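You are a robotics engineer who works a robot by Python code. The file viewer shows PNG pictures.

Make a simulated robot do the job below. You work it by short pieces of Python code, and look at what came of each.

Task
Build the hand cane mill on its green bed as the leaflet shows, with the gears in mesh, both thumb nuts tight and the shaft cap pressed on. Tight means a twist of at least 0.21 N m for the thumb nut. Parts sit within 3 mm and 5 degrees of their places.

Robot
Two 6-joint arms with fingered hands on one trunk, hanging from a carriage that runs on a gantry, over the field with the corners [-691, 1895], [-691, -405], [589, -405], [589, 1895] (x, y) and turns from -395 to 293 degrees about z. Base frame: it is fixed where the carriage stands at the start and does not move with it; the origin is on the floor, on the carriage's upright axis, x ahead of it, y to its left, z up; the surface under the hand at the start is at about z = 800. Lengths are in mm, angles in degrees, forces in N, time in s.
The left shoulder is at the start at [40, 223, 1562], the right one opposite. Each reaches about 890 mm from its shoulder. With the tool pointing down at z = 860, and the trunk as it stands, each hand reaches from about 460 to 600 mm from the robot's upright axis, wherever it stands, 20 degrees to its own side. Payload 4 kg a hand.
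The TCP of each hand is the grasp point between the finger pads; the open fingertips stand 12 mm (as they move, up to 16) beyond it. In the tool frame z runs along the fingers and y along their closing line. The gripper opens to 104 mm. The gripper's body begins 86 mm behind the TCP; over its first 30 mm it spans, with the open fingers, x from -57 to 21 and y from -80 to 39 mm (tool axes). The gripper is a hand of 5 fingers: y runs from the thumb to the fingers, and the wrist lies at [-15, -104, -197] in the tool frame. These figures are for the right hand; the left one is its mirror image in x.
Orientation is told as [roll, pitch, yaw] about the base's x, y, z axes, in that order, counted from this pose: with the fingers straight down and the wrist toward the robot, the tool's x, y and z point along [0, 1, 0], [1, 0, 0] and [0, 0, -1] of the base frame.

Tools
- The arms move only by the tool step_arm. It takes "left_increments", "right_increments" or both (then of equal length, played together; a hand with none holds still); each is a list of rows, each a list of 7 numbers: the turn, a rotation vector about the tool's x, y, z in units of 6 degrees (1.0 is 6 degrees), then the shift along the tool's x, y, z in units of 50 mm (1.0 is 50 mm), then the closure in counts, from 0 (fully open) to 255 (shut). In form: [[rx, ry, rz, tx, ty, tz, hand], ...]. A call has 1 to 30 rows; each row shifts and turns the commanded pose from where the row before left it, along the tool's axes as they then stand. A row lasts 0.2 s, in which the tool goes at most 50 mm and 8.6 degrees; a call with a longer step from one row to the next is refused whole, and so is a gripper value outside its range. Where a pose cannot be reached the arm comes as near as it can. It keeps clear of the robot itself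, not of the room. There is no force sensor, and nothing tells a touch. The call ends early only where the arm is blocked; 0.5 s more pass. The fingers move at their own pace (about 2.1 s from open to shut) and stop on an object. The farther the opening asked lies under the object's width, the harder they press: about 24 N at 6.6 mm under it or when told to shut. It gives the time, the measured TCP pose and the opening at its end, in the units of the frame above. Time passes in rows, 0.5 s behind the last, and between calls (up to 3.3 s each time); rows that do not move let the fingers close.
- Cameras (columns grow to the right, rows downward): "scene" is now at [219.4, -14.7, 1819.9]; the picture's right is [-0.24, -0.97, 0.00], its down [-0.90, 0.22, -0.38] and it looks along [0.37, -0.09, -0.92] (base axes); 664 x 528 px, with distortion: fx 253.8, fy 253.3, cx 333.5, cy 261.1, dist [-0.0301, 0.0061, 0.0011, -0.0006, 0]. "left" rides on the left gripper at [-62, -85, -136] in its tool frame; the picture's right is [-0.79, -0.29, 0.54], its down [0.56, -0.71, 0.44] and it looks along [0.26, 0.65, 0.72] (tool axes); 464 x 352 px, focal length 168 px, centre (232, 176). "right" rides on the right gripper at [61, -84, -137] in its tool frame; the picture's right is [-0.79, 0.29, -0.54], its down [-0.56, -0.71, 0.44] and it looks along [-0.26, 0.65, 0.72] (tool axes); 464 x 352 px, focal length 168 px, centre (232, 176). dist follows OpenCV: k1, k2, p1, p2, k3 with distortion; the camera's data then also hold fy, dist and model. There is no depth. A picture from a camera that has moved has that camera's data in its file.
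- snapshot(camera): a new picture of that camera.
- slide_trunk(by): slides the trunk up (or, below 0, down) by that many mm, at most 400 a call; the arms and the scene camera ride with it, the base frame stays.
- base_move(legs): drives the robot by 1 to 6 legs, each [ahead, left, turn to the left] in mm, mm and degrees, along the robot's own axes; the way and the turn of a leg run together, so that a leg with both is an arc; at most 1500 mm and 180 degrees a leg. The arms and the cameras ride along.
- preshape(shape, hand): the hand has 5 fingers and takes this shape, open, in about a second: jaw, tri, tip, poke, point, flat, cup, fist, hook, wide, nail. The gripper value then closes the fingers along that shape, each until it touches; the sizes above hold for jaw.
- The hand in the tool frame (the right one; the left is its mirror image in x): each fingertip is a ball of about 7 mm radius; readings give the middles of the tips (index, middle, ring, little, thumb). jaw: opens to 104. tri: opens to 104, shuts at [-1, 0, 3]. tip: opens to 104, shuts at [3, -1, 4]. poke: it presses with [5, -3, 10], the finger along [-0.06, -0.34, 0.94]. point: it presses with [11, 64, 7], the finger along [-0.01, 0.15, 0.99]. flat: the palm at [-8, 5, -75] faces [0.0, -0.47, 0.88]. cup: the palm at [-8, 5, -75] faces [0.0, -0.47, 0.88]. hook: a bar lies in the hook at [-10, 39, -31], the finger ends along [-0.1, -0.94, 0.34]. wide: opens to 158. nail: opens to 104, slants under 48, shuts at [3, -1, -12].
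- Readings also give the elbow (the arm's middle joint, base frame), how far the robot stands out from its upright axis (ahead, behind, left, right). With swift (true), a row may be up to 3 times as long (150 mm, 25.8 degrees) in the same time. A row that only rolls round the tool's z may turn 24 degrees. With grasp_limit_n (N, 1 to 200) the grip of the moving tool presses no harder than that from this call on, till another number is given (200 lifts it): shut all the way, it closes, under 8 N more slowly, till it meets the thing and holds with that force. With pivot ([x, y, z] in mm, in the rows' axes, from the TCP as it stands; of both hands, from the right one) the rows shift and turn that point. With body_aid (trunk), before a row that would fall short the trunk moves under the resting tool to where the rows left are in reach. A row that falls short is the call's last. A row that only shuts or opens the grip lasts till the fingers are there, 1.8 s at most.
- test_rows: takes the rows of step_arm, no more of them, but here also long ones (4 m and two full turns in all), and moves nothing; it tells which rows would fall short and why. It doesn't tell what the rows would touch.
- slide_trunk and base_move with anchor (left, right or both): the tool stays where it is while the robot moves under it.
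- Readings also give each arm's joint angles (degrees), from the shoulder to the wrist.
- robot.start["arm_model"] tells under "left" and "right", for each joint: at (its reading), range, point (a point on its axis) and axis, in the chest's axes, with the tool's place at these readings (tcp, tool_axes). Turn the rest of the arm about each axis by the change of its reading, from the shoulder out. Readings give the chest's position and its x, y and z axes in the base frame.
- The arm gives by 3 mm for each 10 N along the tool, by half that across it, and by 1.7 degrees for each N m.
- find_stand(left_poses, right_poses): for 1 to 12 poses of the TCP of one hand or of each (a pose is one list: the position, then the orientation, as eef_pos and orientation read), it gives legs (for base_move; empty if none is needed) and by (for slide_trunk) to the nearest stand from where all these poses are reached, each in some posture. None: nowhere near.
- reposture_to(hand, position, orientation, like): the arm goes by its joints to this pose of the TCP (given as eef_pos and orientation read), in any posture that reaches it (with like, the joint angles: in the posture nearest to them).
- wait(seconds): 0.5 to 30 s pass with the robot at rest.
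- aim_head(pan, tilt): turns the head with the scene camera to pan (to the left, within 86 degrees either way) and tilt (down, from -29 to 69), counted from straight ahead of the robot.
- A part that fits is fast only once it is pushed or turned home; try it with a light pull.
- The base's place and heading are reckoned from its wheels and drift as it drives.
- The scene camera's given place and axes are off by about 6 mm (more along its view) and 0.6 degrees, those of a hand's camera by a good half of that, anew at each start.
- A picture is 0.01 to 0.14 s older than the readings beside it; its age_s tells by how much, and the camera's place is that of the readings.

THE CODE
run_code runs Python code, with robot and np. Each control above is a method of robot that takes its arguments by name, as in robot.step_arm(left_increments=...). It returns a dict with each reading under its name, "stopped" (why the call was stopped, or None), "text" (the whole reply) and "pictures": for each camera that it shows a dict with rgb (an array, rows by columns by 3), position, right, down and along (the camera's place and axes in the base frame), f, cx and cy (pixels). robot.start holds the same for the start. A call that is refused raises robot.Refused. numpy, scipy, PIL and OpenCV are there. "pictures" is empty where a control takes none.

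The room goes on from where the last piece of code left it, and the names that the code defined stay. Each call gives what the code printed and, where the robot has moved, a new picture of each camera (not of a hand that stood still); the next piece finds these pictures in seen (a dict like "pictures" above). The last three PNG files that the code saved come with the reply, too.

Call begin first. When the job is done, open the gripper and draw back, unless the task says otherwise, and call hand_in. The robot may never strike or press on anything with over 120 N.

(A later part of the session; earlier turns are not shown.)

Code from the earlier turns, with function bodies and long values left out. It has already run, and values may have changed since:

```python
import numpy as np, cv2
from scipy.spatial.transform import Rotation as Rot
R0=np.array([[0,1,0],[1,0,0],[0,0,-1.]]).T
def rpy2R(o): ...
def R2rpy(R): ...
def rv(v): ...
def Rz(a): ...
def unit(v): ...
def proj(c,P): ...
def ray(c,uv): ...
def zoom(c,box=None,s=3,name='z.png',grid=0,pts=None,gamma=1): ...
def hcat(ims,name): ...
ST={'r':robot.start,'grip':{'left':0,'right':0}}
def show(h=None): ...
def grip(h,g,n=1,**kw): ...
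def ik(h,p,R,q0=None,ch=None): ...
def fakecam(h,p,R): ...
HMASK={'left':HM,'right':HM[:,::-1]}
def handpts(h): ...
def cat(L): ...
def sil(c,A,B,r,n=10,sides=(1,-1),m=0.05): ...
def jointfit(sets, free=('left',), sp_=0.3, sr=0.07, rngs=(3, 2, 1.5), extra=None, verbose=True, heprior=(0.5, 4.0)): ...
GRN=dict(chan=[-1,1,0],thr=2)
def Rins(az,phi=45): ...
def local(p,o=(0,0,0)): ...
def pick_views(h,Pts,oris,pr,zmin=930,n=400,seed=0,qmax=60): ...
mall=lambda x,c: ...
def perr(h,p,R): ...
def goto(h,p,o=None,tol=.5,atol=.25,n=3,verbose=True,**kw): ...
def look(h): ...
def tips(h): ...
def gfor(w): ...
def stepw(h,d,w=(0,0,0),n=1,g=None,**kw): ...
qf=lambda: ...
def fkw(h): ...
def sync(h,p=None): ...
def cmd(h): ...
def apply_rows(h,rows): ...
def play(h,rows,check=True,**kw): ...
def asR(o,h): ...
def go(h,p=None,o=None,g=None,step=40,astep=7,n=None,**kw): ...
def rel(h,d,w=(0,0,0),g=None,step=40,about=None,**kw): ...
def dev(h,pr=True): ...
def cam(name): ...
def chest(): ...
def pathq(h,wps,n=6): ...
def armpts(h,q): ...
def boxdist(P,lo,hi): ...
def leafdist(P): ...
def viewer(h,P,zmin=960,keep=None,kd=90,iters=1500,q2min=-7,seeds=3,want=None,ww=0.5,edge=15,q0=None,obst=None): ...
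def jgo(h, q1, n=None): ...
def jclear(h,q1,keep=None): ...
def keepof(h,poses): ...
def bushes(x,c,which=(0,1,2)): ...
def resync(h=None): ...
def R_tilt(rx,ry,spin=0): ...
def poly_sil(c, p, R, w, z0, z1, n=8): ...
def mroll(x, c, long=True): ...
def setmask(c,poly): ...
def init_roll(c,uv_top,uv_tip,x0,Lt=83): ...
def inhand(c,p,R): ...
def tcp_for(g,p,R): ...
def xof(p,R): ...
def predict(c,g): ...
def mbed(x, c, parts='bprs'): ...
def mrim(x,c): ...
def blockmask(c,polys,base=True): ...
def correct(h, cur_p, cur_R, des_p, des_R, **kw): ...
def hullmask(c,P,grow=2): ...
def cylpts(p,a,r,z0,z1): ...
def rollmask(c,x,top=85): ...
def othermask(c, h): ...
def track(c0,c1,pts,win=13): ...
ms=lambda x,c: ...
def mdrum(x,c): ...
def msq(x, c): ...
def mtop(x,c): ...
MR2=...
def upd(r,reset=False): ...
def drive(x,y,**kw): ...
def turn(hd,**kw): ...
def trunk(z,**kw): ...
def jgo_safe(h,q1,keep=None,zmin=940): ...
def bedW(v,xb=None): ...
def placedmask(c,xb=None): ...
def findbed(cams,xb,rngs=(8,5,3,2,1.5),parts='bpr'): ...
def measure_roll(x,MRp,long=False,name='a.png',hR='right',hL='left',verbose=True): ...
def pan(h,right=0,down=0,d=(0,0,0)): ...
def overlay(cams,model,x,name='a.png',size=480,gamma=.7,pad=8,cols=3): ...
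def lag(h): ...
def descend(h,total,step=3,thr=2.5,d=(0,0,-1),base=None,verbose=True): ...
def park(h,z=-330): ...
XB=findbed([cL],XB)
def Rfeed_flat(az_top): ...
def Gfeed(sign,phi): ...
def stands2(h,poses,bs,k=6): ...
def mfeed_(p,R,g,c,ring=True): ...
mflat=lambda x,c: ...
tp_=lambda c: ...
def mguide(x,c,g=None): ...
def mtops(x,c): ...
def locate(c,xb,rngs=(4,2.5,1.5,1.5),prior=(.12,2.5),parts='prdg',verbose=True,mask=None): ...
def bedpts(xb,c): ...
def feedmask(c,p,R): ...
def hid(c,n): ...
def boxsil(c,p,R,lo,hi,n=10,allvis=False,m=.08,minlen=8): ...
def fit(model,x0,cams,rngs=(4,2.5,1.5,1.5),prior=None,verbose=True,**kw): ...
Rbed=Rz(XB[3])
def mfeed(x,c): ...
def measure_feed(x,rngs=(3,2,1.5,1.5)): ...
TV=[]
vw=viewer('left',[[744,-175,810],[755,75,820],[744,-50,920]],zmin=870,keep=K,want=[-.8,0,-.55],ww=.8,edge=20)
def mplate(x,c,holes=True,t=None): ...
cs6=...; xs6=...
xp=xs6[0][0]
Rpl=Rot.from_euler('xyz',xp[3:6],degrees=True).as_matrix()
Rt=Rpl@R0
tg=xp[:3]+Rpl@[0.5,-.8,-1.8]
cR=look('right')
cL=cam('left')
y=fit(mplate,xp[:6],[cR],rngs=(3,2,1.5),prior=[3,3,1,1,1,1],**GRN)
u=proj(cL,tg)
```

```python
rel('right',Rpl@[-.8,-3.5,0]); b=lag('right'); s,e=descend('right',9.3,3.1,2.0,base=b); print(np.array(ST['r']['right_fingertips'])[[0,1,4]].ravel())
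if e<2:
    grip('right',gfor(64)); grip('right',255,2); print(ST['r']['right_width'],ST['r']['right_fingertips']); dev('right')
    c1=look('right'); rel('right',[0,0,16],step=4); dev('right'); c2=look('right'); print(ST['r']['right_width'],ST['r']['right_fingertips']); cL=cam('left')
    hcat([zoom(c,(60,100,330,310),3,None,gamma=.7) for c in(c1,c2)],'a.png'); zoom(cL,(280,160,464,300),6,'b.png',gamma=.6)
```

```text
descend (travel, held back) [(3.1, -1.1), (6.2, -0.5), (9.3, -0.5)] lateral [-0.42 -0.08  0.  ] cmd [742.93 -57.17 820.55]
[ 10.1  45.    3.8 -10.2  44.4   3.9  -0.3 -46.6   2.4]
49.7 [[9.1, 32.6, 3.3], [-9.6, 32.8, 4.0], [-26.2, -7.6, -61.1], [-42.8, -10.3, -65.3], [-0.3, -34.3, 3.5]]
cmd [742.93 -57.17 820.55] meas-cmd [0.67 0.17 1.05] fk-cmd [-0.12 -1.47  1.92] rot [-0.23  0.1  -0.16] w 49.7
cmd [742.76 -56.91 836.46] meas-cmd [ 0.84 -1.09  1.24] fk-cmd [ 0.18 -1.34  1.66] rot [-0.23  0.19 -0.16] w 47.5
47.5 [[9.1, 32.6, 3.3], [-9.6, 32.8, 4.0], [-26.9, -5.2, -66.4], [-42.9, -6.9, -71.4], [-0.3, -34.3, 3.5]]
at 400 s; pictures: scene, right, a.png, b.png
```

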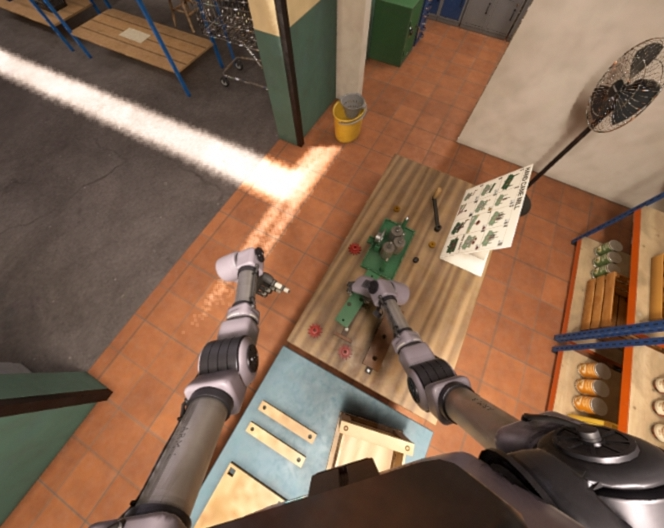

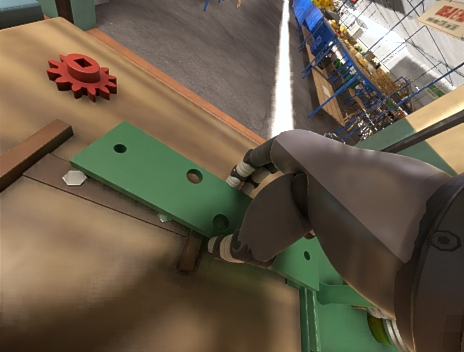

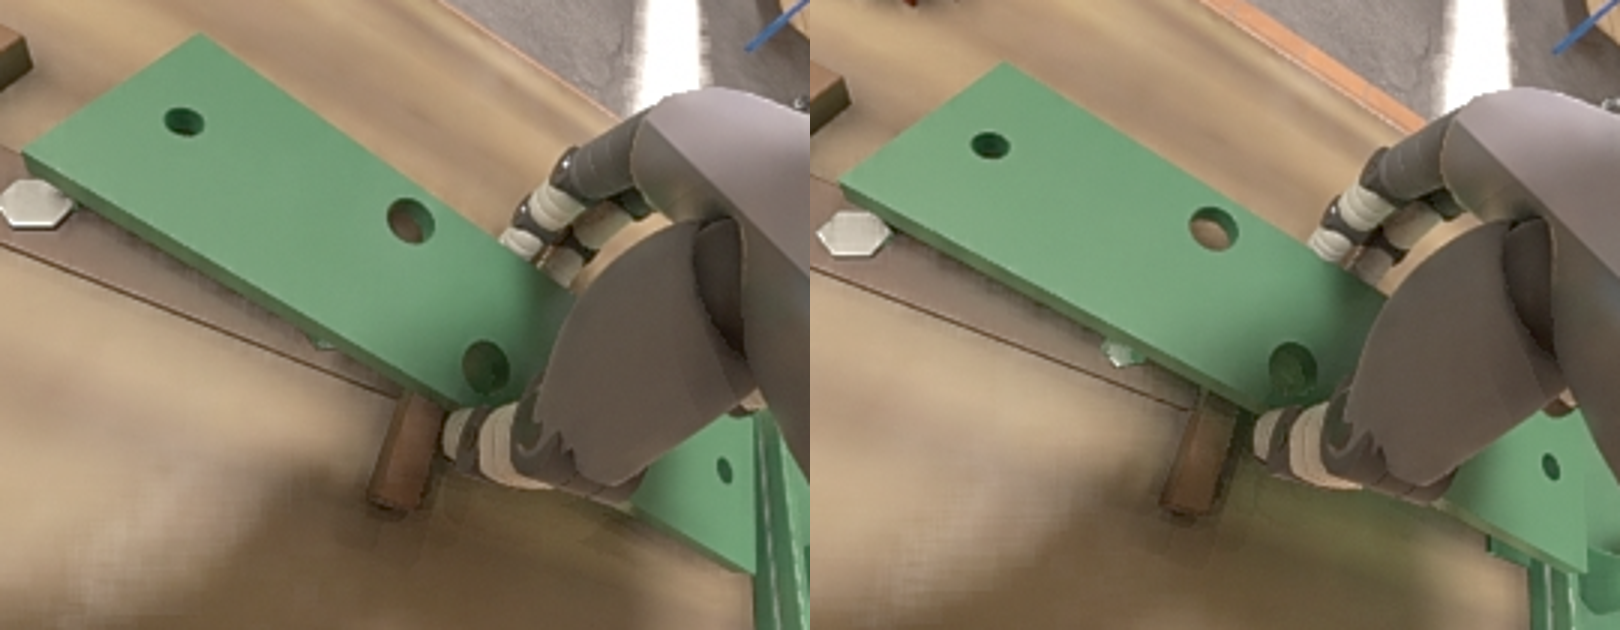

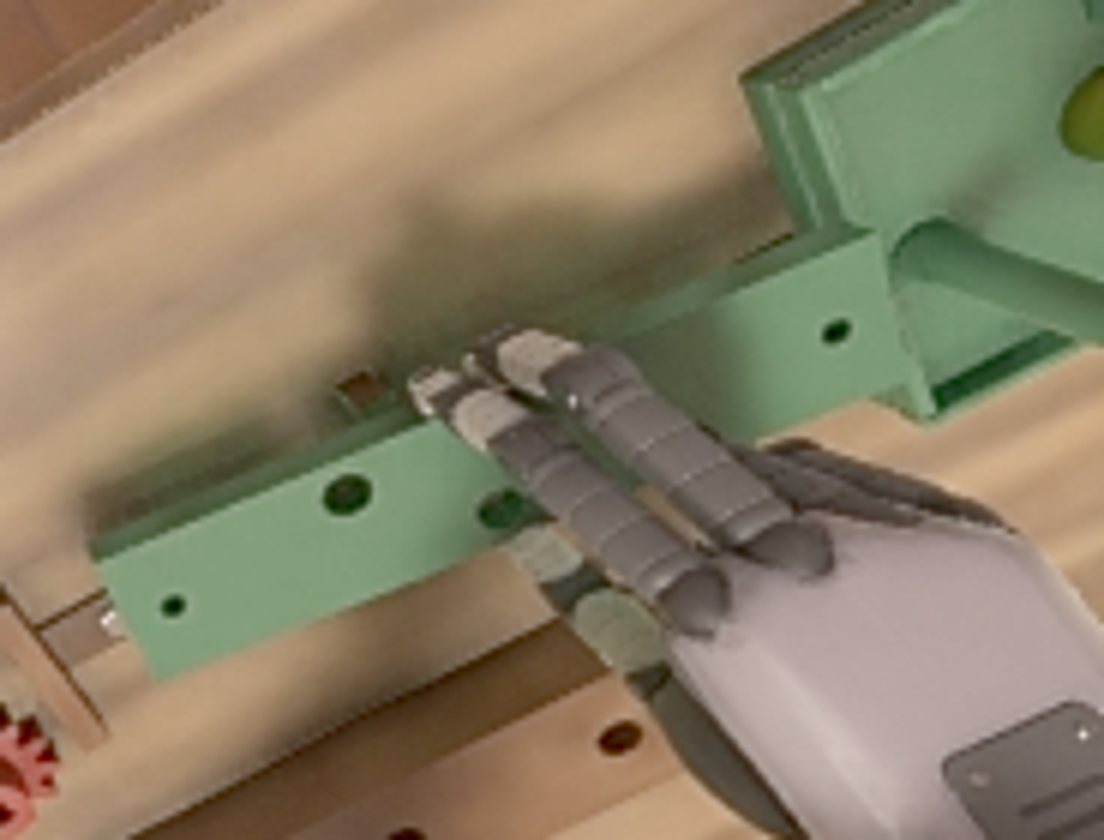

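```python
MP=[[(464,160),(330,130),(280,125),(222,170),(224,188),(247,198),(236,232),(206,234),(206,262),(270,270),(316,238),(400,352),(464,352)]]
def plate_inhand(c,x0,rngs=(8,5,3,2,1.5)):
    setmask(c,MP); y=fit(mplate,x0,[c],rngs=rngs,prior=[4,4,4,6,3,3],**GRN); g=inhand(c,y[:3],Rot.from_euler('xyz',y[3:6],degrees=True).as_matrix())
    print('in hand',g[0],Rot.from_matrix(R0@g[1]).as_euler('xyz',degrees=True)); return y,g
y,g=plate_inhand(c2,np.r_[xp[:3]+[0,0,16],-2,0,-6.2])
upd(robot.wait(seconds=5)); c=cam('right'); y,g=plate_inhand(c,y)
rel('right',[0,0,20],step=10); c=look('right'); y,g=plate_inhand(c,y+[0,0,20,0,0,0])
overlay([c],mplate,y,size=800)
```

```text
fit [744.89 -51.24 838.96  -3.16  -0.51  -6.39] sd [0.08 0.1  0.09 0.08 0.27 0.06] n [80] med 0.14
in hand [ 6.66  0.33 -1.45] [-5.66 -1.    0.15]
fit [744.56 -51.07 838.71  -3.14  -0.43  -6.88] sd [0.08 0.1  0.09 0.08 0.27 0.06] n [79] med 0.12
in hand [ 6.75  0.09 -1.29] [-5.64 -0.95 -0.33]
fit [743.33 -51.25 859.08  -2.98  -0.3   -6.66] sd [0.08 0.1  0.09 0.07 0.25 0.06] n [91] med 0.19
in hand [ 6.15 -0.06 -0.94] [-5.68 -0.7  -0.13]
at 406 s; pictures: scene, right, a.png
```

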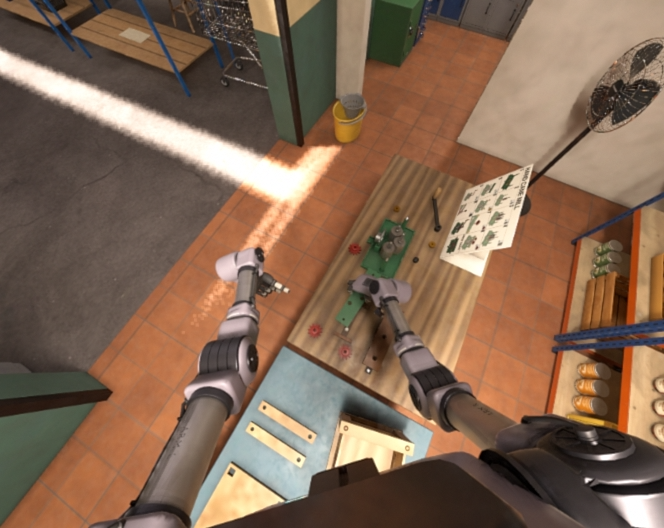

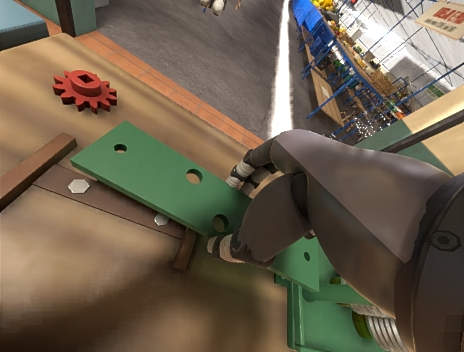

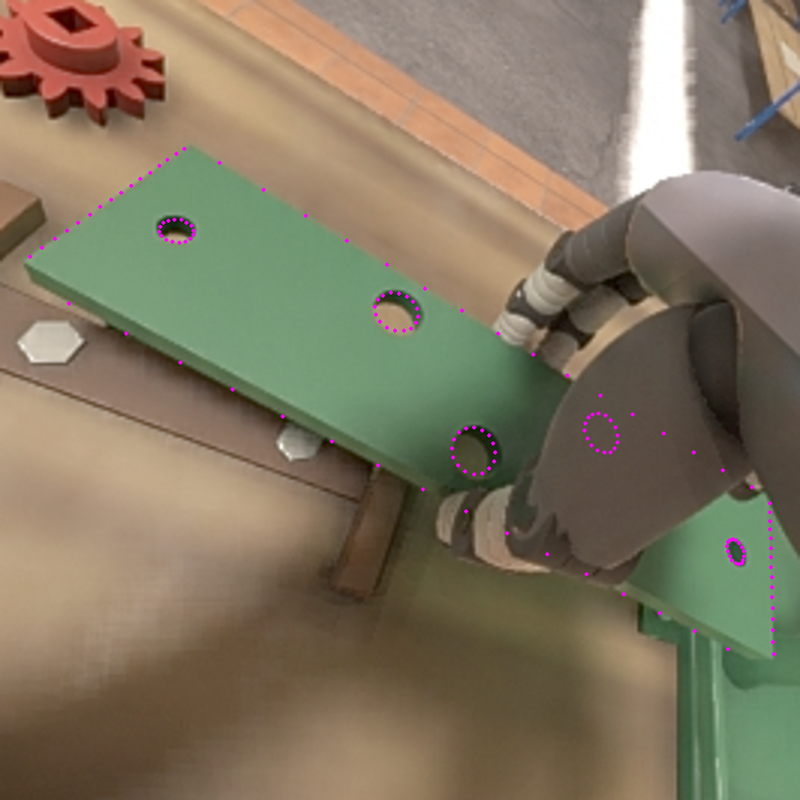

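```python
GP=g; eul=lambda y:Rot.from_euler('xyz',y[3:6],degrees=True).as_matrix()
correct('right',y[:3],eul(y),[735,-50,930],Rz(-3),step=12,astep=2); rel('right',[-20,0,105],step=15); show('right')
rel('left',[0,0,60])
drive(570,105); show()
cR=setmask(look('right'),MP); cL=cam('left')
y,g=plate_inhand(cR,np.r_[cR['tcp'][0]+cR['tcp'][1]@GP[0],0,0,-3])
```

```text
right [716.1, -54.9, 1031.4] [6.1, 0.6, -2.6] w 46.8 tri q [-2.5, 3.1, 0.0, 106.0, 32.0, -80.4, -41.6] elb [440.1, 178.6, 1214.2]
left [982.9, -200.6, 1011.8] [-12.3, 56.5, -7.0] w 70.3 tri q [29.3, -7.9, 0.0, 56.5, 13.4, -92.3, 53.8] elb [856.4, 50.8, 1276.8]
right [708.3, -334.7, 1032.4] [6.0, 0.7, -2.3] w 46.8 tri q [-2.4, 3.1, 0.0, 105.9, 32.1, -80.4, -41.6] elb [430.1, -97.9, 1215.8]
base [573.6, 102.1, -47.7] chest [572.2, 104.1, 1558.7] t 412.8
fit [ 708.16 -331.12 1032.86   -0.83    0.68   -1.58] sd [0.09 0.14 0.1  0.1  0.26 0.07] n [79] med 0.22
in hand [ 4.43 -0.29 -0.57] [-6.84  0.06  0.72]
at 413 s; pictures: scene, right, left
```

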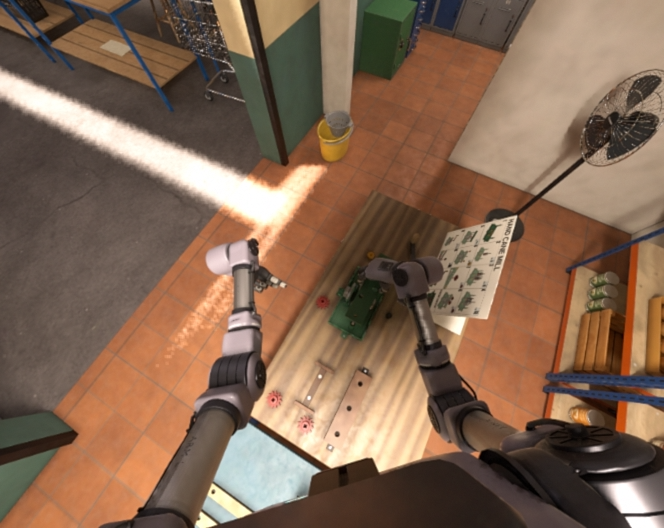

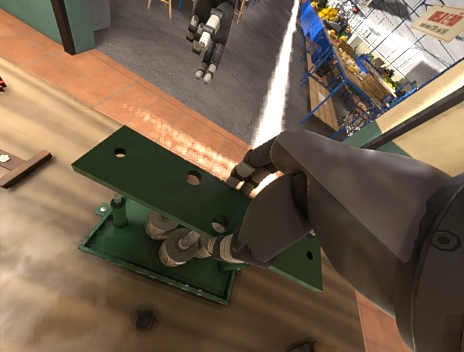

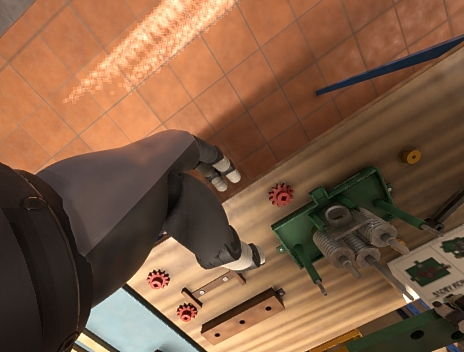

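```python
rel('right',[0,0,45],step=15); 
r=trunk(1460,anchor='right'); show()
K=keepof('right',[(np.array([707,-328,z]),rpy2R([6,0,0])) for z in(920,980,1050)])
vw=viewer('left',[[707,-450,905],[707,-198,905],[707,-450,1020],[707,-198,1020],[797,-190,810],[797,-457,810]],zmin=850,keep=K,want=[-.93,0,-.35],ww=.8,edge=12)
```

```text
left [983.2, -198.9, 913.9] [-12.3, 56.5, -7.0] w 70.3 tri q [29.2, -7.8, 0.0, 56.7, 13.4, -92.3, 53.8] elb [858.2, 50.4, 1177.1]
right [707.9, -335.3, 1076.1] [5.9, 0.7, -2.3] w 46.5 tri q [3.6, 4.9, 0.0, 126.5, 34.2, -102.5, -26.8] elb [448.9, -132.1, 1118.7]
base [575.3, 104.0, -48.0] chest [572.5, 104.6, 1461.1] t 417.2
0.15 [ 23.  -2.  71.  39. -99.  51.] [ 954.91 -190.02  961.66] [-53.71  62.45 -45.71] cam [1060.43 -193.76 1097.37]
0.03 [   9.    1.   86.   80. -108.  119.] [ 864.9  -179.73 1042.2 ] [128.12  55.77 165.36] cam [1034.71 -153.08 1037.82]
-0.29 [ 23.  47.  59. 140. -77.  32.] [1245.82  -23.71 1239.17] [-117.89   19.99  -57.62] cam [1327.44  126.19 1259.95]
at 417 s; pictures: scene, right, left
```

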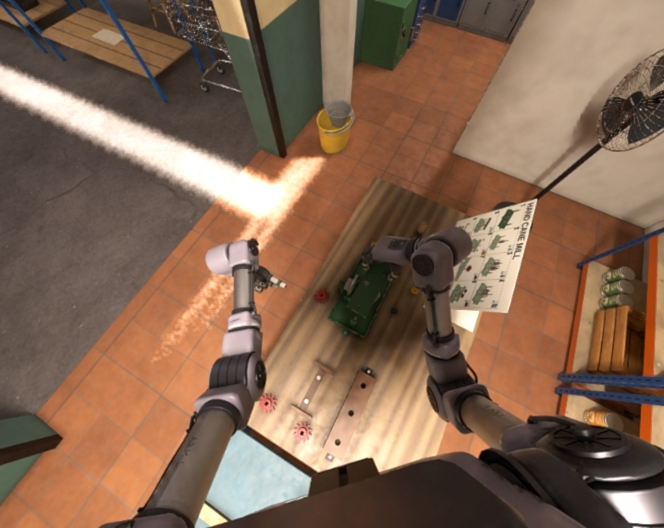

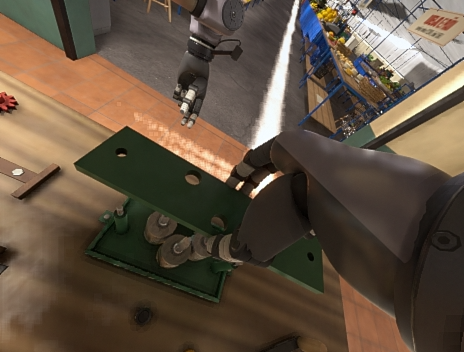

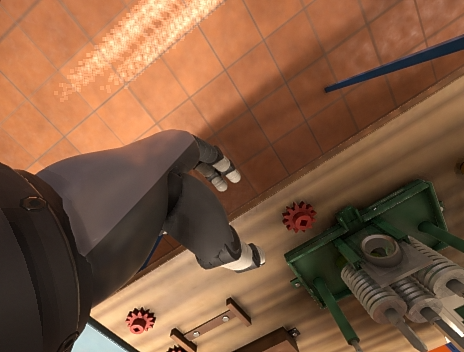

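```python
def aim(h,P,uv,d=(0,0,0),move=True):
    p,R=cmd(h); c=fakecam(h,p,R); a=ray(c,uv); b=unit(np.array(P)-c['position']-d); ax=np.cross(a,b); w=unit(ax)*np.degrees(np.arcsin(np.linalg.norm(ax)))
    W=rv(w); p1=c['position']+W@(p-c['position'])+d; q,e=ik(h,p1,W@R); print('aim',p1,R2rpy(W@R),np.round(q),round(e,1),'lowest',(handpts(h)@(W@R).T+p1)[:,2].min())
    if move: go(h,p1,W@R)
jgo_safe('left',vw[0][1],keepof('right',[cmd('right')]),zmin=830)
rel('right',[0,0,-45],step=8)
cR=setmask(look('right'),MP); cL=cam('left')
y,g=plate_inhand(cR,np.r_[cR['tcp'][0]+cR['tcp'][1]@g[0],-1.5,0,-1.5])
def platemask(c,y): return hullmask(c,np.array([y[:3]+eul(y)@[a,b,d] for a in(-29.5,29.5) for b in(-126,126) for d in(0,-10)]))
FEED=lambda c: feedmask(c,bedW([77.5,0,31]),np.eye(3))
cRb=locate(cR,XB,rngs=(8,5,3,2,1.5),prior=(.15,6),mask=cR['mask']|platemask(cR,y)); cLb=locate(cL,XB,rngs=(8,5,3,2,1.5),prior=(.15,6),mask=HMASK['left']|othermask(cL,'right')|platemask(cL,y)|FEED(cL))
y[:3]+=cRb['position']-cR['position']
overlay([cRb,cLb],lambda x,c:(np.r_[bedpts(XB,c),mplate(y,c)[0]],None),None,size=780)
```

```text
min hand z, arm z, leaf(hand,arm), other, boxes [ 839.26 1054.26  484.84  651.17  190.71  253.28  138.79  249.34  526.22]
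fit [ 708.08 -331.27 1032.3    -2.63    1.27   -1.34] sd [0.08 0.13 0.09 0.09 0.28 0.06] n [84] med 0.21
in hand [ 3.7   0.35 -0.54] [-8.64  0.67  0.89]
locate right rot [ 0.09 -0.09  0.18] shift [-1.71  0.62 -0.93] n [33, 34, 35, 0] med 0.29
locate left rot [0.01 0.14 0.06] shift [-3.73  0.38 -1.79] n [56, 43, 66, 6] med 0.29
at 421 s; pictures: scene, right, left, a.png
```

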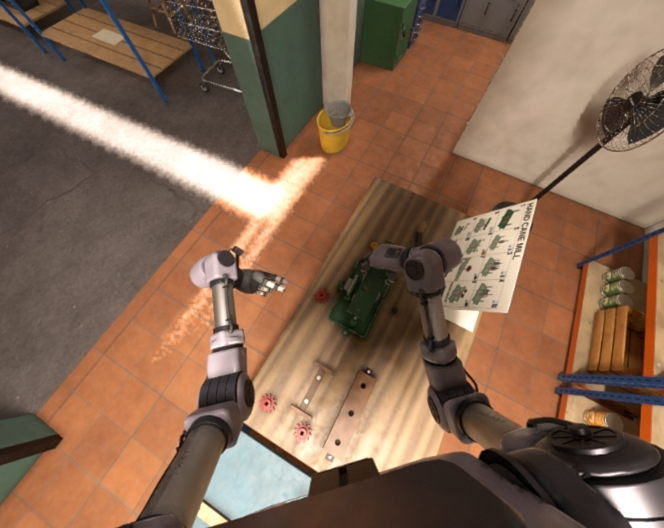

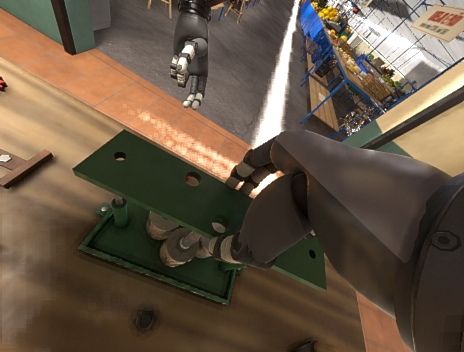

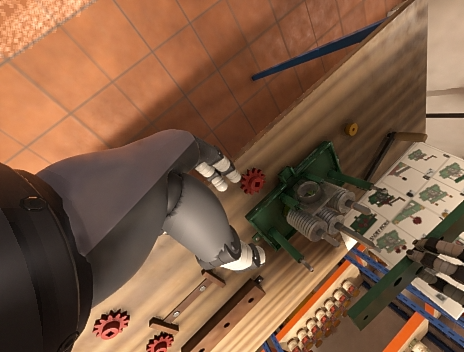

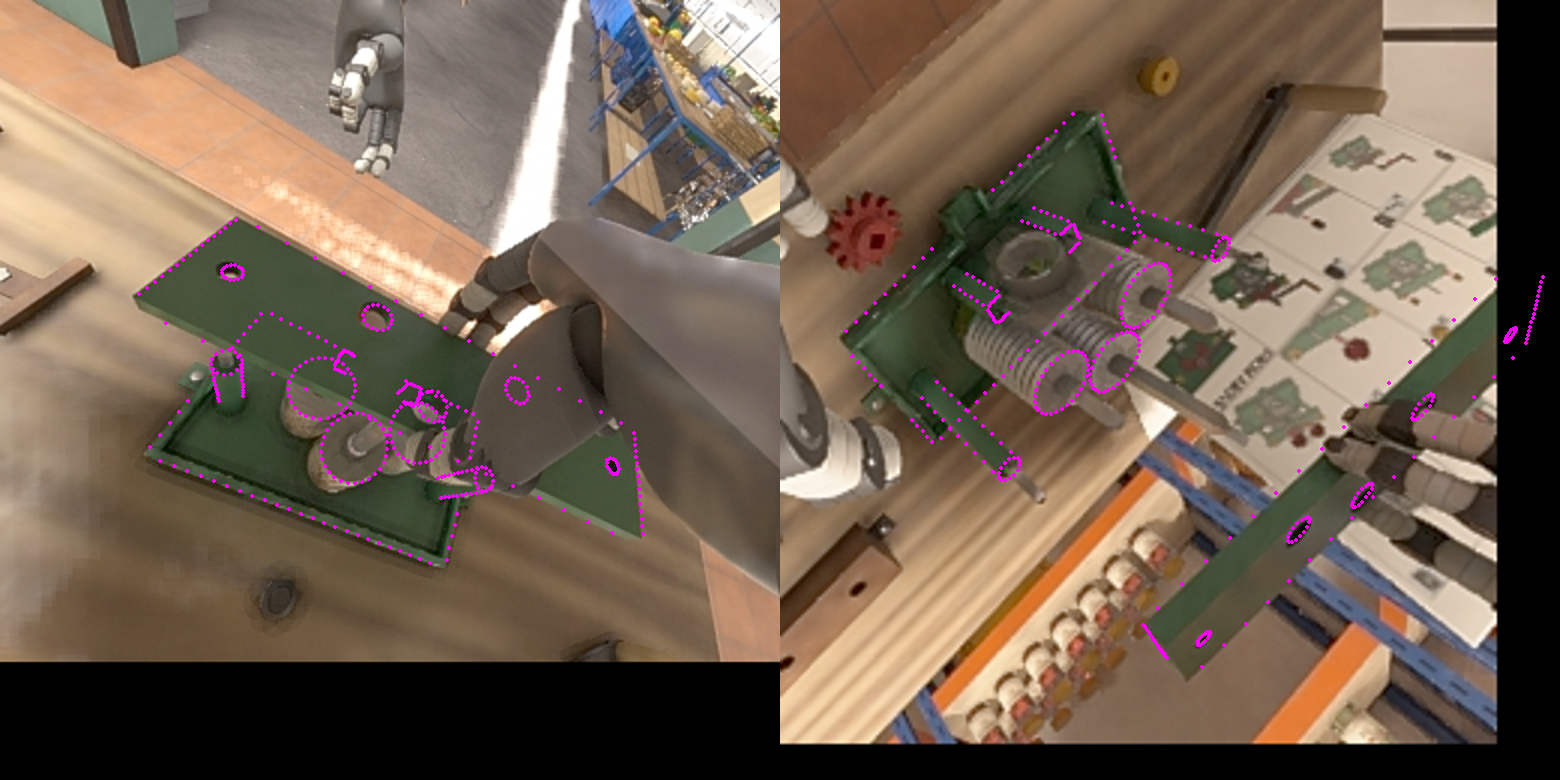

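```python
def mpins(x,c):
    return cat([sil(c,bedW([14.9,s*107.5,75.3+6]),bedW([14.9,s*107.5,75.3+24]),4,5) for s in(1,-1)])
def measure_plate(y,rngs=(4,3,2,1.5),name='a.png'):
    cR=setmask(look('right'),MP); cL=cam('left'); mL=HMASK['left']|othermask(cL,'right')
    cRb=locate(cR,XB,rngs=(5,3,2,1.5),prior=(.12,4),mask=cR['mask']|platemask(cR,y)); cLb=locate(cL,XB,rngs=(5,3,2,1.5),prior=(.12,4),mask=mL|platemask(cL,y)|FEED(cL)); cLb['mask']=mL
    y=fit(mplate,y,[cRb,cLb],rngs=rngs,prior=[4,4,4,4,3,3],**GRN); R=eul(y)
    for n,h,b_ in(('M',[-14.9,0,-10],[0,0]),('+y',[0,107.6,-10],[14.9,107.5]),('-y',[0,-107.6,-10],[14.9,-107.5])):
        print(n,'underside of hole vs pin',Rz(-XB[3])@(y[:3]+R@h-XB[:3])-np.r_[b_,0])
    overlay([cRb,cLb],lambda x,c:(np.r_[mpins(0,c)[0],mtops(XB,c)[0],mplate(y,c)[0]],None),None,name,size=800,gamma=.55)
    return y,cRb,cLb
des=bedW([14.9,0,168])
correct('right',y[:3],eul(y),des+[0,0,14],Rbed,step=3,astep=.7); rel('right',[0,0,-14],step=3); dev('right')
y,cRb,cLb=measure_plate(np.r_[des,0,0,0])
```

```text
cmd [ 708.66 -327.97 1005.2 ] meas-cmd [ 1.14  0.17 -0.8 ] fk-cmd [ 0.7   0.35 -0.51] rot [ 0.25 -0.08 -0.05] w 46.0
locate right rot [ 0.09 -0.03  0.13] shift [-2.19  1.1  -0.84] n [28, 33, 19, 0] med 0.26
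locate left rot [-0.01  0.14  0.02] shift [-4.83  0.72 -2.12] n [59, 43, 66, 6] med 0.28
fit [ 707.57 -321.9  1004.86   -0.56   -0.17   -0.68] sd [0.08 0.08 0.06 0.05 0.18 0.05] n [80, 51] med 0.29
M underside of hole vs pin [  0.48   1.76 157.97]
+y underside of hole vs pin [  1.83   1.65 156.97]
-y underside of hole vs pin [ -0.88   1.48 159.06]
at 424 s; pictures: scene, right, a.png
```

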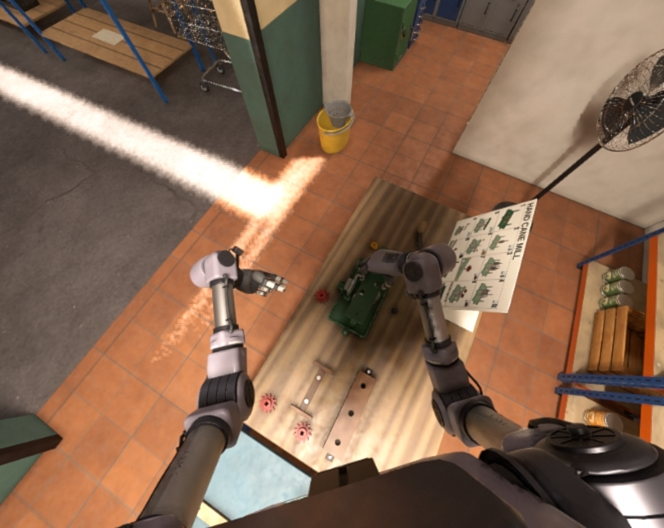

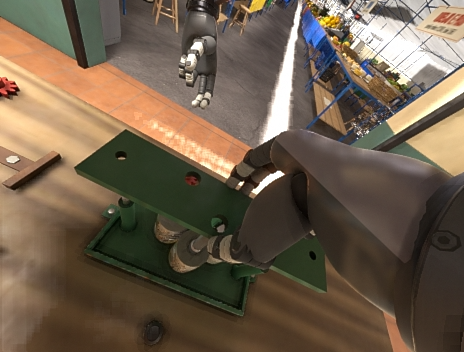

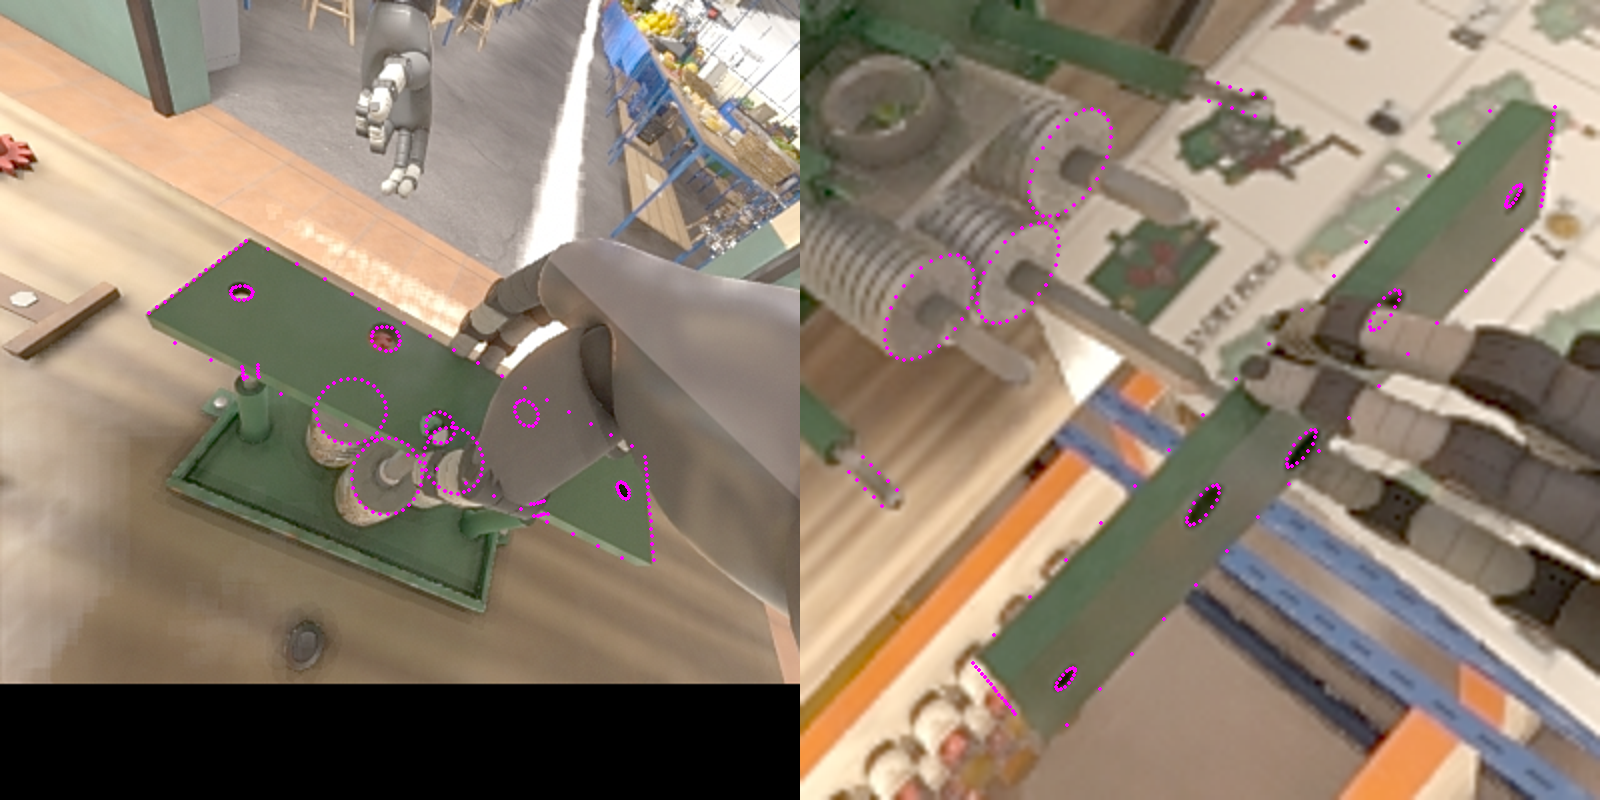

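```python
des=bedW([14.9,0,166]); correct('right',y[:3],eul(y),des,Rbed,step=2,astep=.5)
b=lag('right'); s,e=descend('right',40,3,2.2,base=b)
y,cRb,cLb=measure_plate(np.r_[des-[0,0,s-e],0,0,0])
```

```text
descend (travel, held back) [(3, -0.1), (6, -0.5), (9, 0.3), (12, 0.2), (15, 0.0), (18, 0.4), (21, -0.1), (24, 0.4), (27, -0.5), (30, -0.5), (33, -0.4), (36, 0.0), (39, -0.4), (40, -0.6)] lateral [-0.34 -0.6   0.  ] cmd [ 708.29 -329.62  963.13]
locate right rot [ 0.05 -0.08  0.13] shift [-1.74  1.75 -0.78] n [10, 33, 9, 0] med 0.24
locate left rot [0.01 0.12 0.02] shift [-4.86  0.66 -2.09] n [57, 43, 62, 6] med 0.29
fit [ 706.38 -323.83  961.96   -0.77   -0.12    0.15] sd [0.08 0.1  0.06 0.06 0.21 0.05] n [79, 42] med 0.24
M underside of hole vs pin [ -0.72  -0.42 115.09]
+y underside of hole vs pin [ -0.93  -0.3  113.68]
-y underside of hole vs pin [ -0.5   -0.49 116.57]
at 432 s; pictures: scene, right, a.png
```

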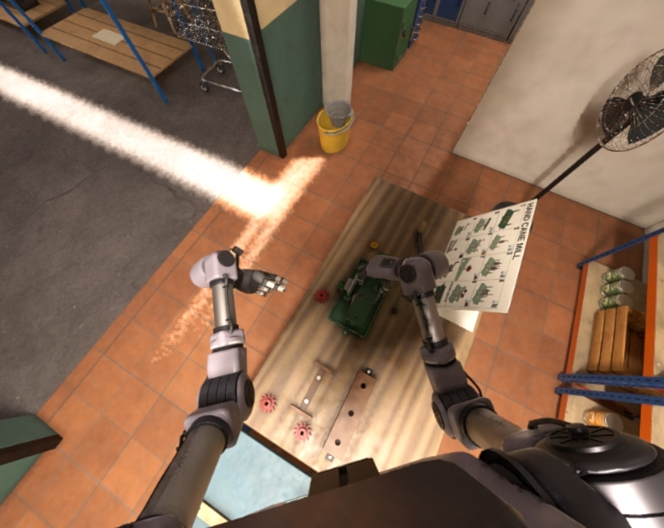

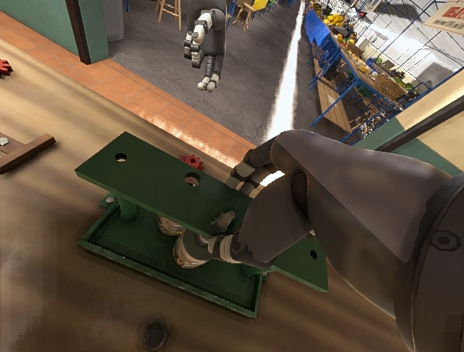

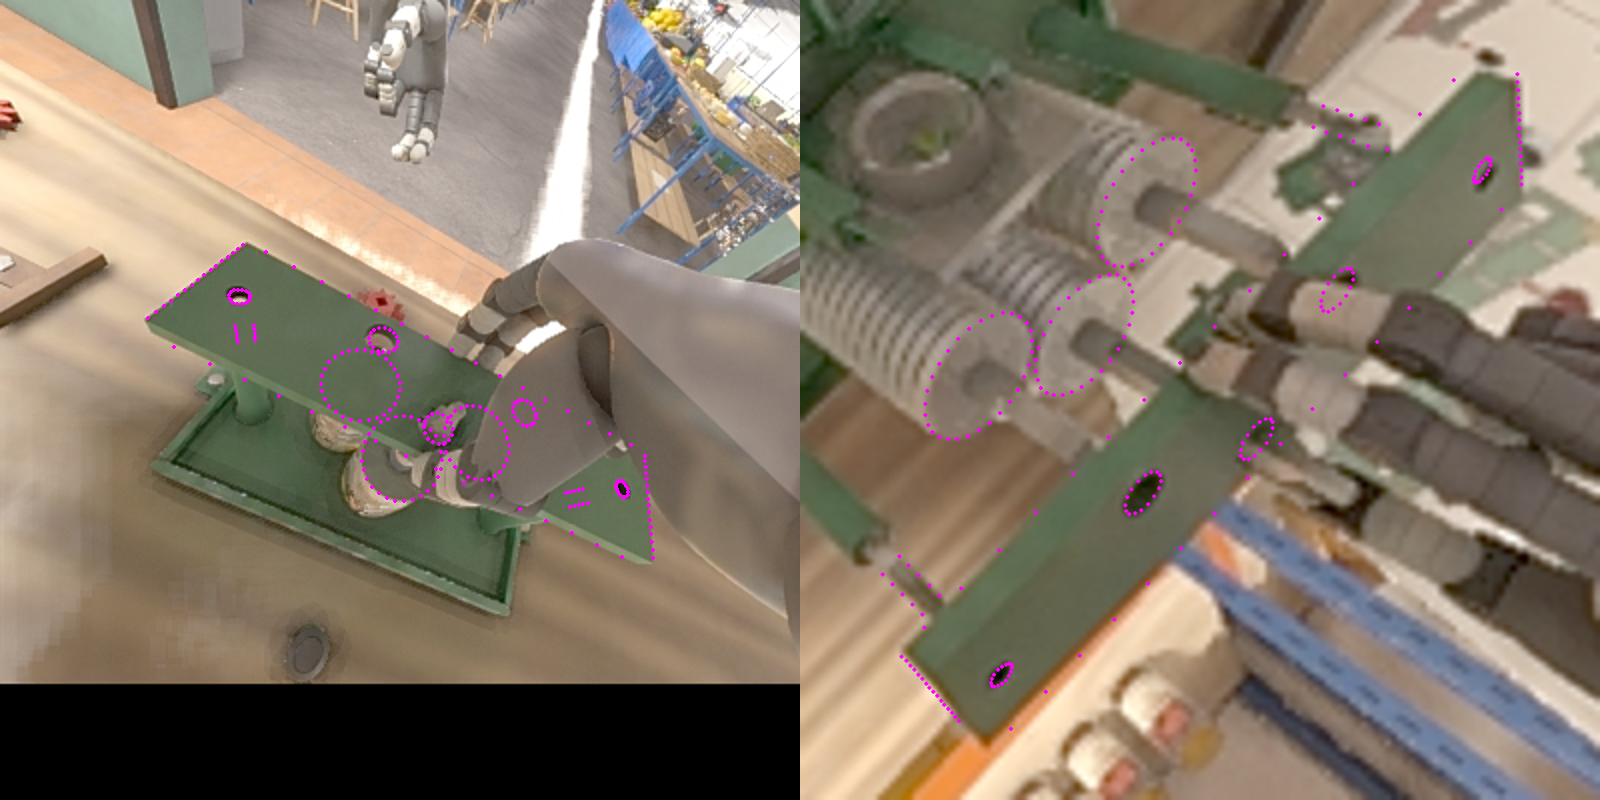

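```python
des=bedW([14.9,0,125]); correct('right',y[:3],eul(y),des,Rbed,step=2,astep=.5)
s,e=descend('right',20,2,2.0,base=b)
y,cRb,cLb=measure_plate(np.r_[des-[0,0,s-e],0,0,0])
```

```text
descend (travel, held back) [(2, 0.7), (4, -0.4), (6, -0.6), (8, -0.4), (10, -0.3), (12, -0.4), (14, -1.6), (16, 0.3), (18, -0.5), (20, -1.2)] lateral [-0.4   0.26  0.  ] cmd [ 709.02 -329.38  942.92]
locate right rot [-0.01 -0.19  0.07] shift [-2.06  1.62  0.74] n [3, 33, 7, 0] med 0.14
locate left rot [0.1  0.16 0.12] shift [-5.56  0.82 -2.51] n [46, 39, 53, 6] med 0.25
fit [ 707.39 -323.14  941.77    0.96   -0.7    -0.18] sd [0.08 0.11 0.06 0.06 0.2  0.06] n [81, 46] med 0.22
M underside of hole vs pin [ 0.4   0.65 94.75]
+y underside of hole vs pin [ 0.77  0.67 96.73]
-y underside of hole vs pin [ 0.02  0.51 93.13]
at 439 s; pictures: scene, right, a.png
```

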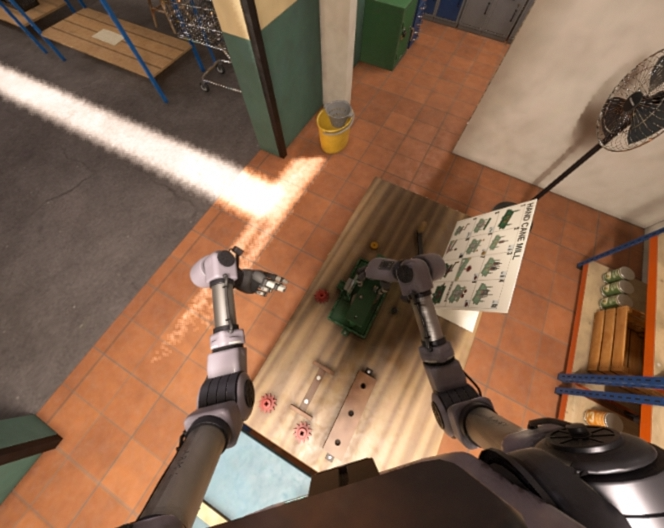

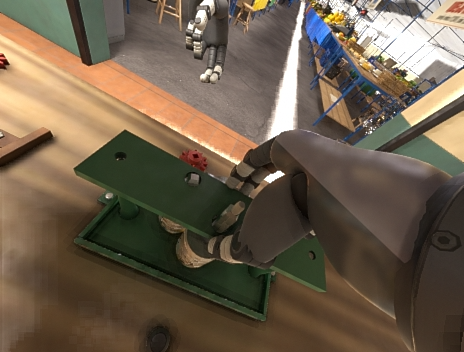

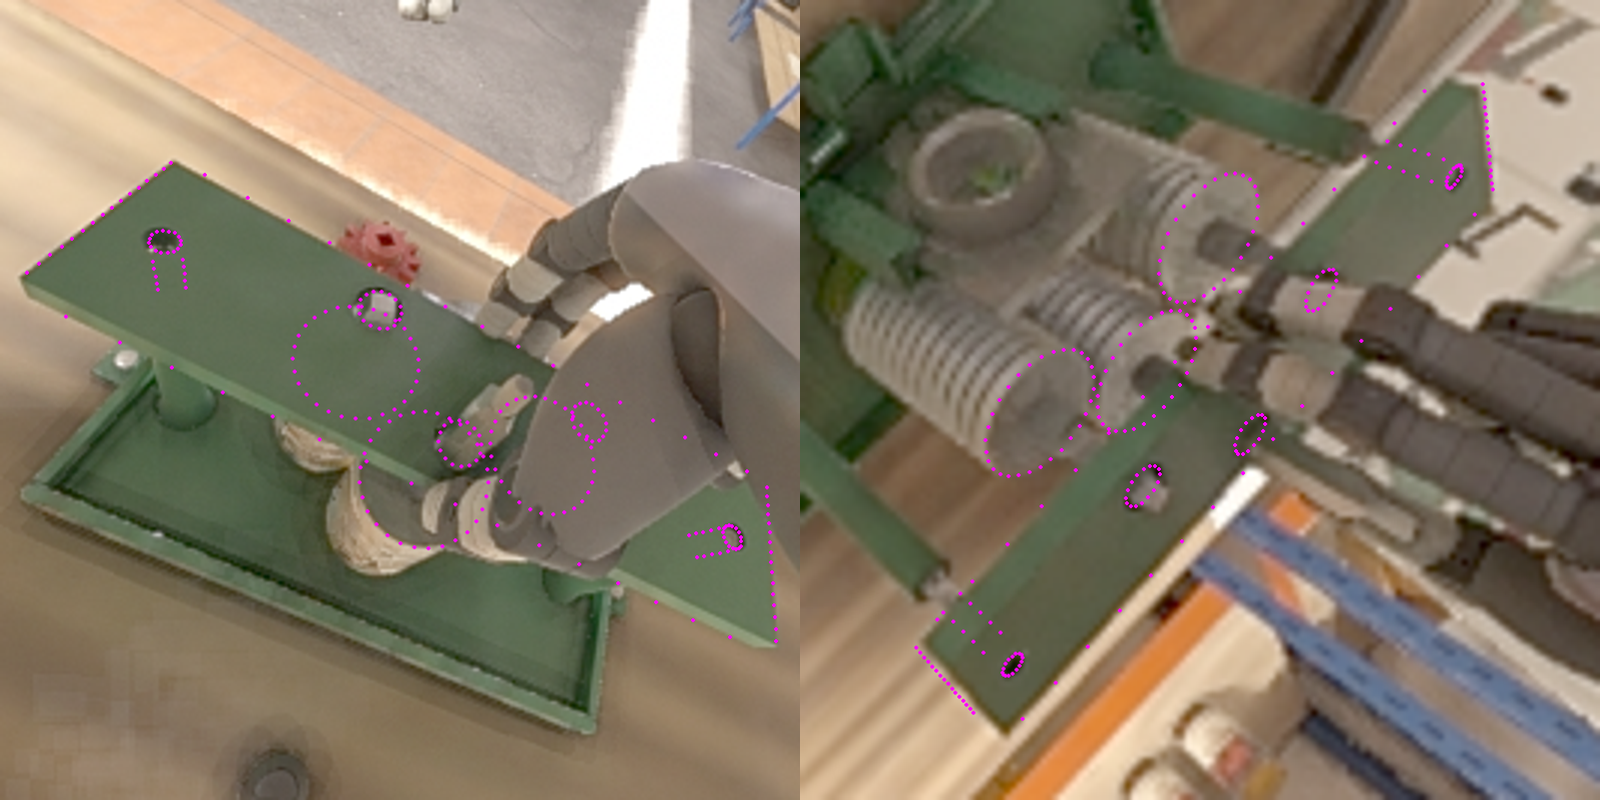

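```python
import inspect,glob
show()
descend('right',12,2,2.2,base=b)
y,cRb,cLb=measure_plate(np.r_[bedW([14.9,0,93]),0,0,0])
print(y)
```

```text
left [955.9, -190.8, 961.6] [-53.5, 62.6, -45.7] w 70.7 tri q [22.8, -2.0, 0.0, 70.5, 39.1, -99.0, 50.5] elb [863.1, 98.9, 1155.0]
right [709.3, -328.5, 941.3] [10.0, -0.4, -0.5] w 46.2 tri q [-1.6, 5.0, 0.0, 106.0, 37.7, -83.2, -40.3] elb [423.6, -110.5, 1114.9]
base [575.3, 104.0, -48.0] chest [572.4, 104.4, 1461.1] t 439.2
descend (travel, held back) [(2, -0.8), (4, -0.5), (6, -0.4), (8, -0.8), (10, -0.8), (12, -0.2)] lateral [ 0.23 -0.01  0.  ] cmd [ 708.95 -329.59  930.97]
locate right rot [ 0.01 -0.23 -0.01] shift [-1.54  1.1  -0.11] n [1, 34, 5, 0] med 0.18
locate left rot [0.02 0.2  0.13] shift [-5.38  0.72 -3.19] n [31, 43, 33, 6] med 0.24
fit [ 706.17 -323.3   929.67   -3.48   -0.15   -0.31] sd [0.14 0.1  0.06 0.06 0.2  0.09] n [52, 78] med 0.29
M underside of hole vs pin [-0.92 -0.25 82.81]
+y underside of hole vs pin [-0.25 -0.44 76.31]
-y underside of hole vs pin [-1.59 -0.24 89.39]
[ 706.17 -323.3   929.67   -3.48   -0.15   -0.31]
at 443 s; pictures: scene, right, a.png
```

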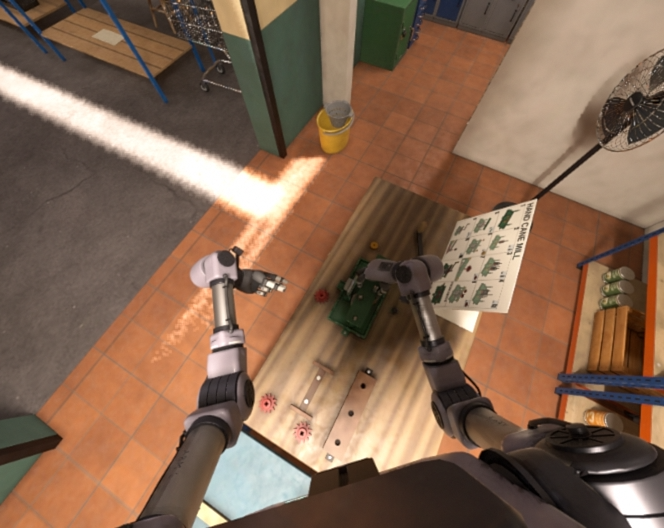

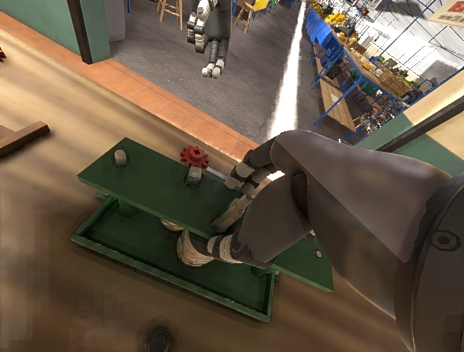

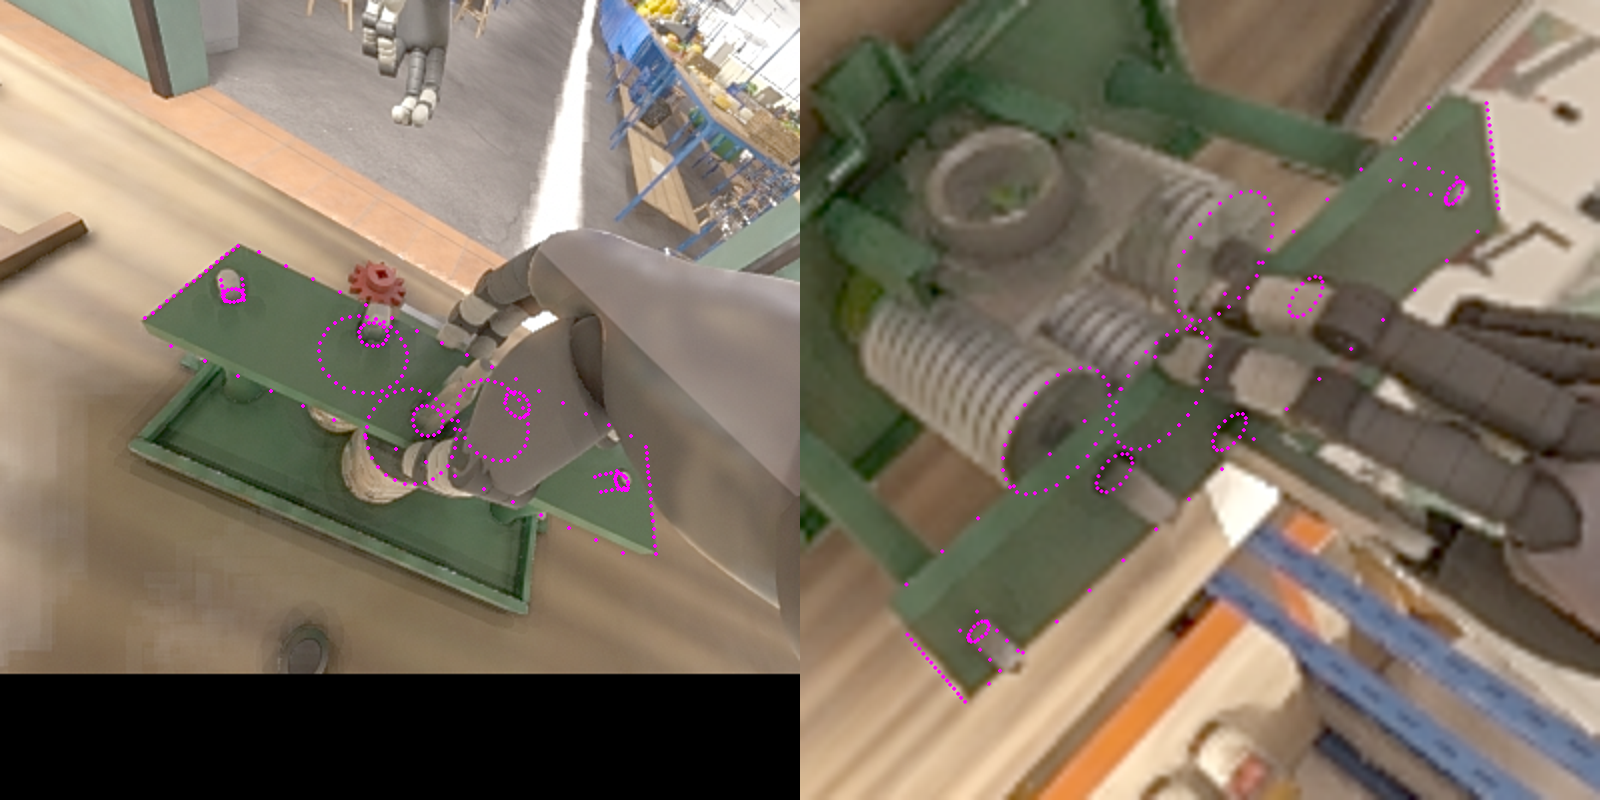

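```python
descend('right',6,1.5,2.2,base=b)
y,cRb,cLb=measure_plate(np.r_[bedW([14.9,0,87]),-1,0,0])
print(y)
```

```text
descend (travel, held back) [(1.5, -0.3), (3.0, 0.2), (4.5, -0.4), (6.0, 1.0)] lateral [ 0.28 -0.42  0.  ] cmd [ 708.95 -329.59  924.97]
locate right rot [ 0.02 -0.06  0.03] shift [-1.43  1.31 -0.21] n [1, 34, 4, 0] med 0.12
locate left rot [-0.08  0.1   0.08] shift [-4.22 -0.24 -2.19] n [30, 41, 21, 4] med 0.29
fit [ 707.03 -322.84  925.42   -2.77   -0.57   -0.04] sd [0.08 0.1  0.07 0.05 0.22 0.05] n [66, 64] med 0.29
M underside of hole vs pin [ 0.01  0.26 78.45]
+y underside of hole vs pin [ 0.19  0.22 73.4 ]
-y underside of hole vs pin [-0.17  0.27 83.79]
[ 707.03 -322.84  925.42   -2.77   -0.57   -0.04]
at 445 s; pictures: scene, right, a.png
```

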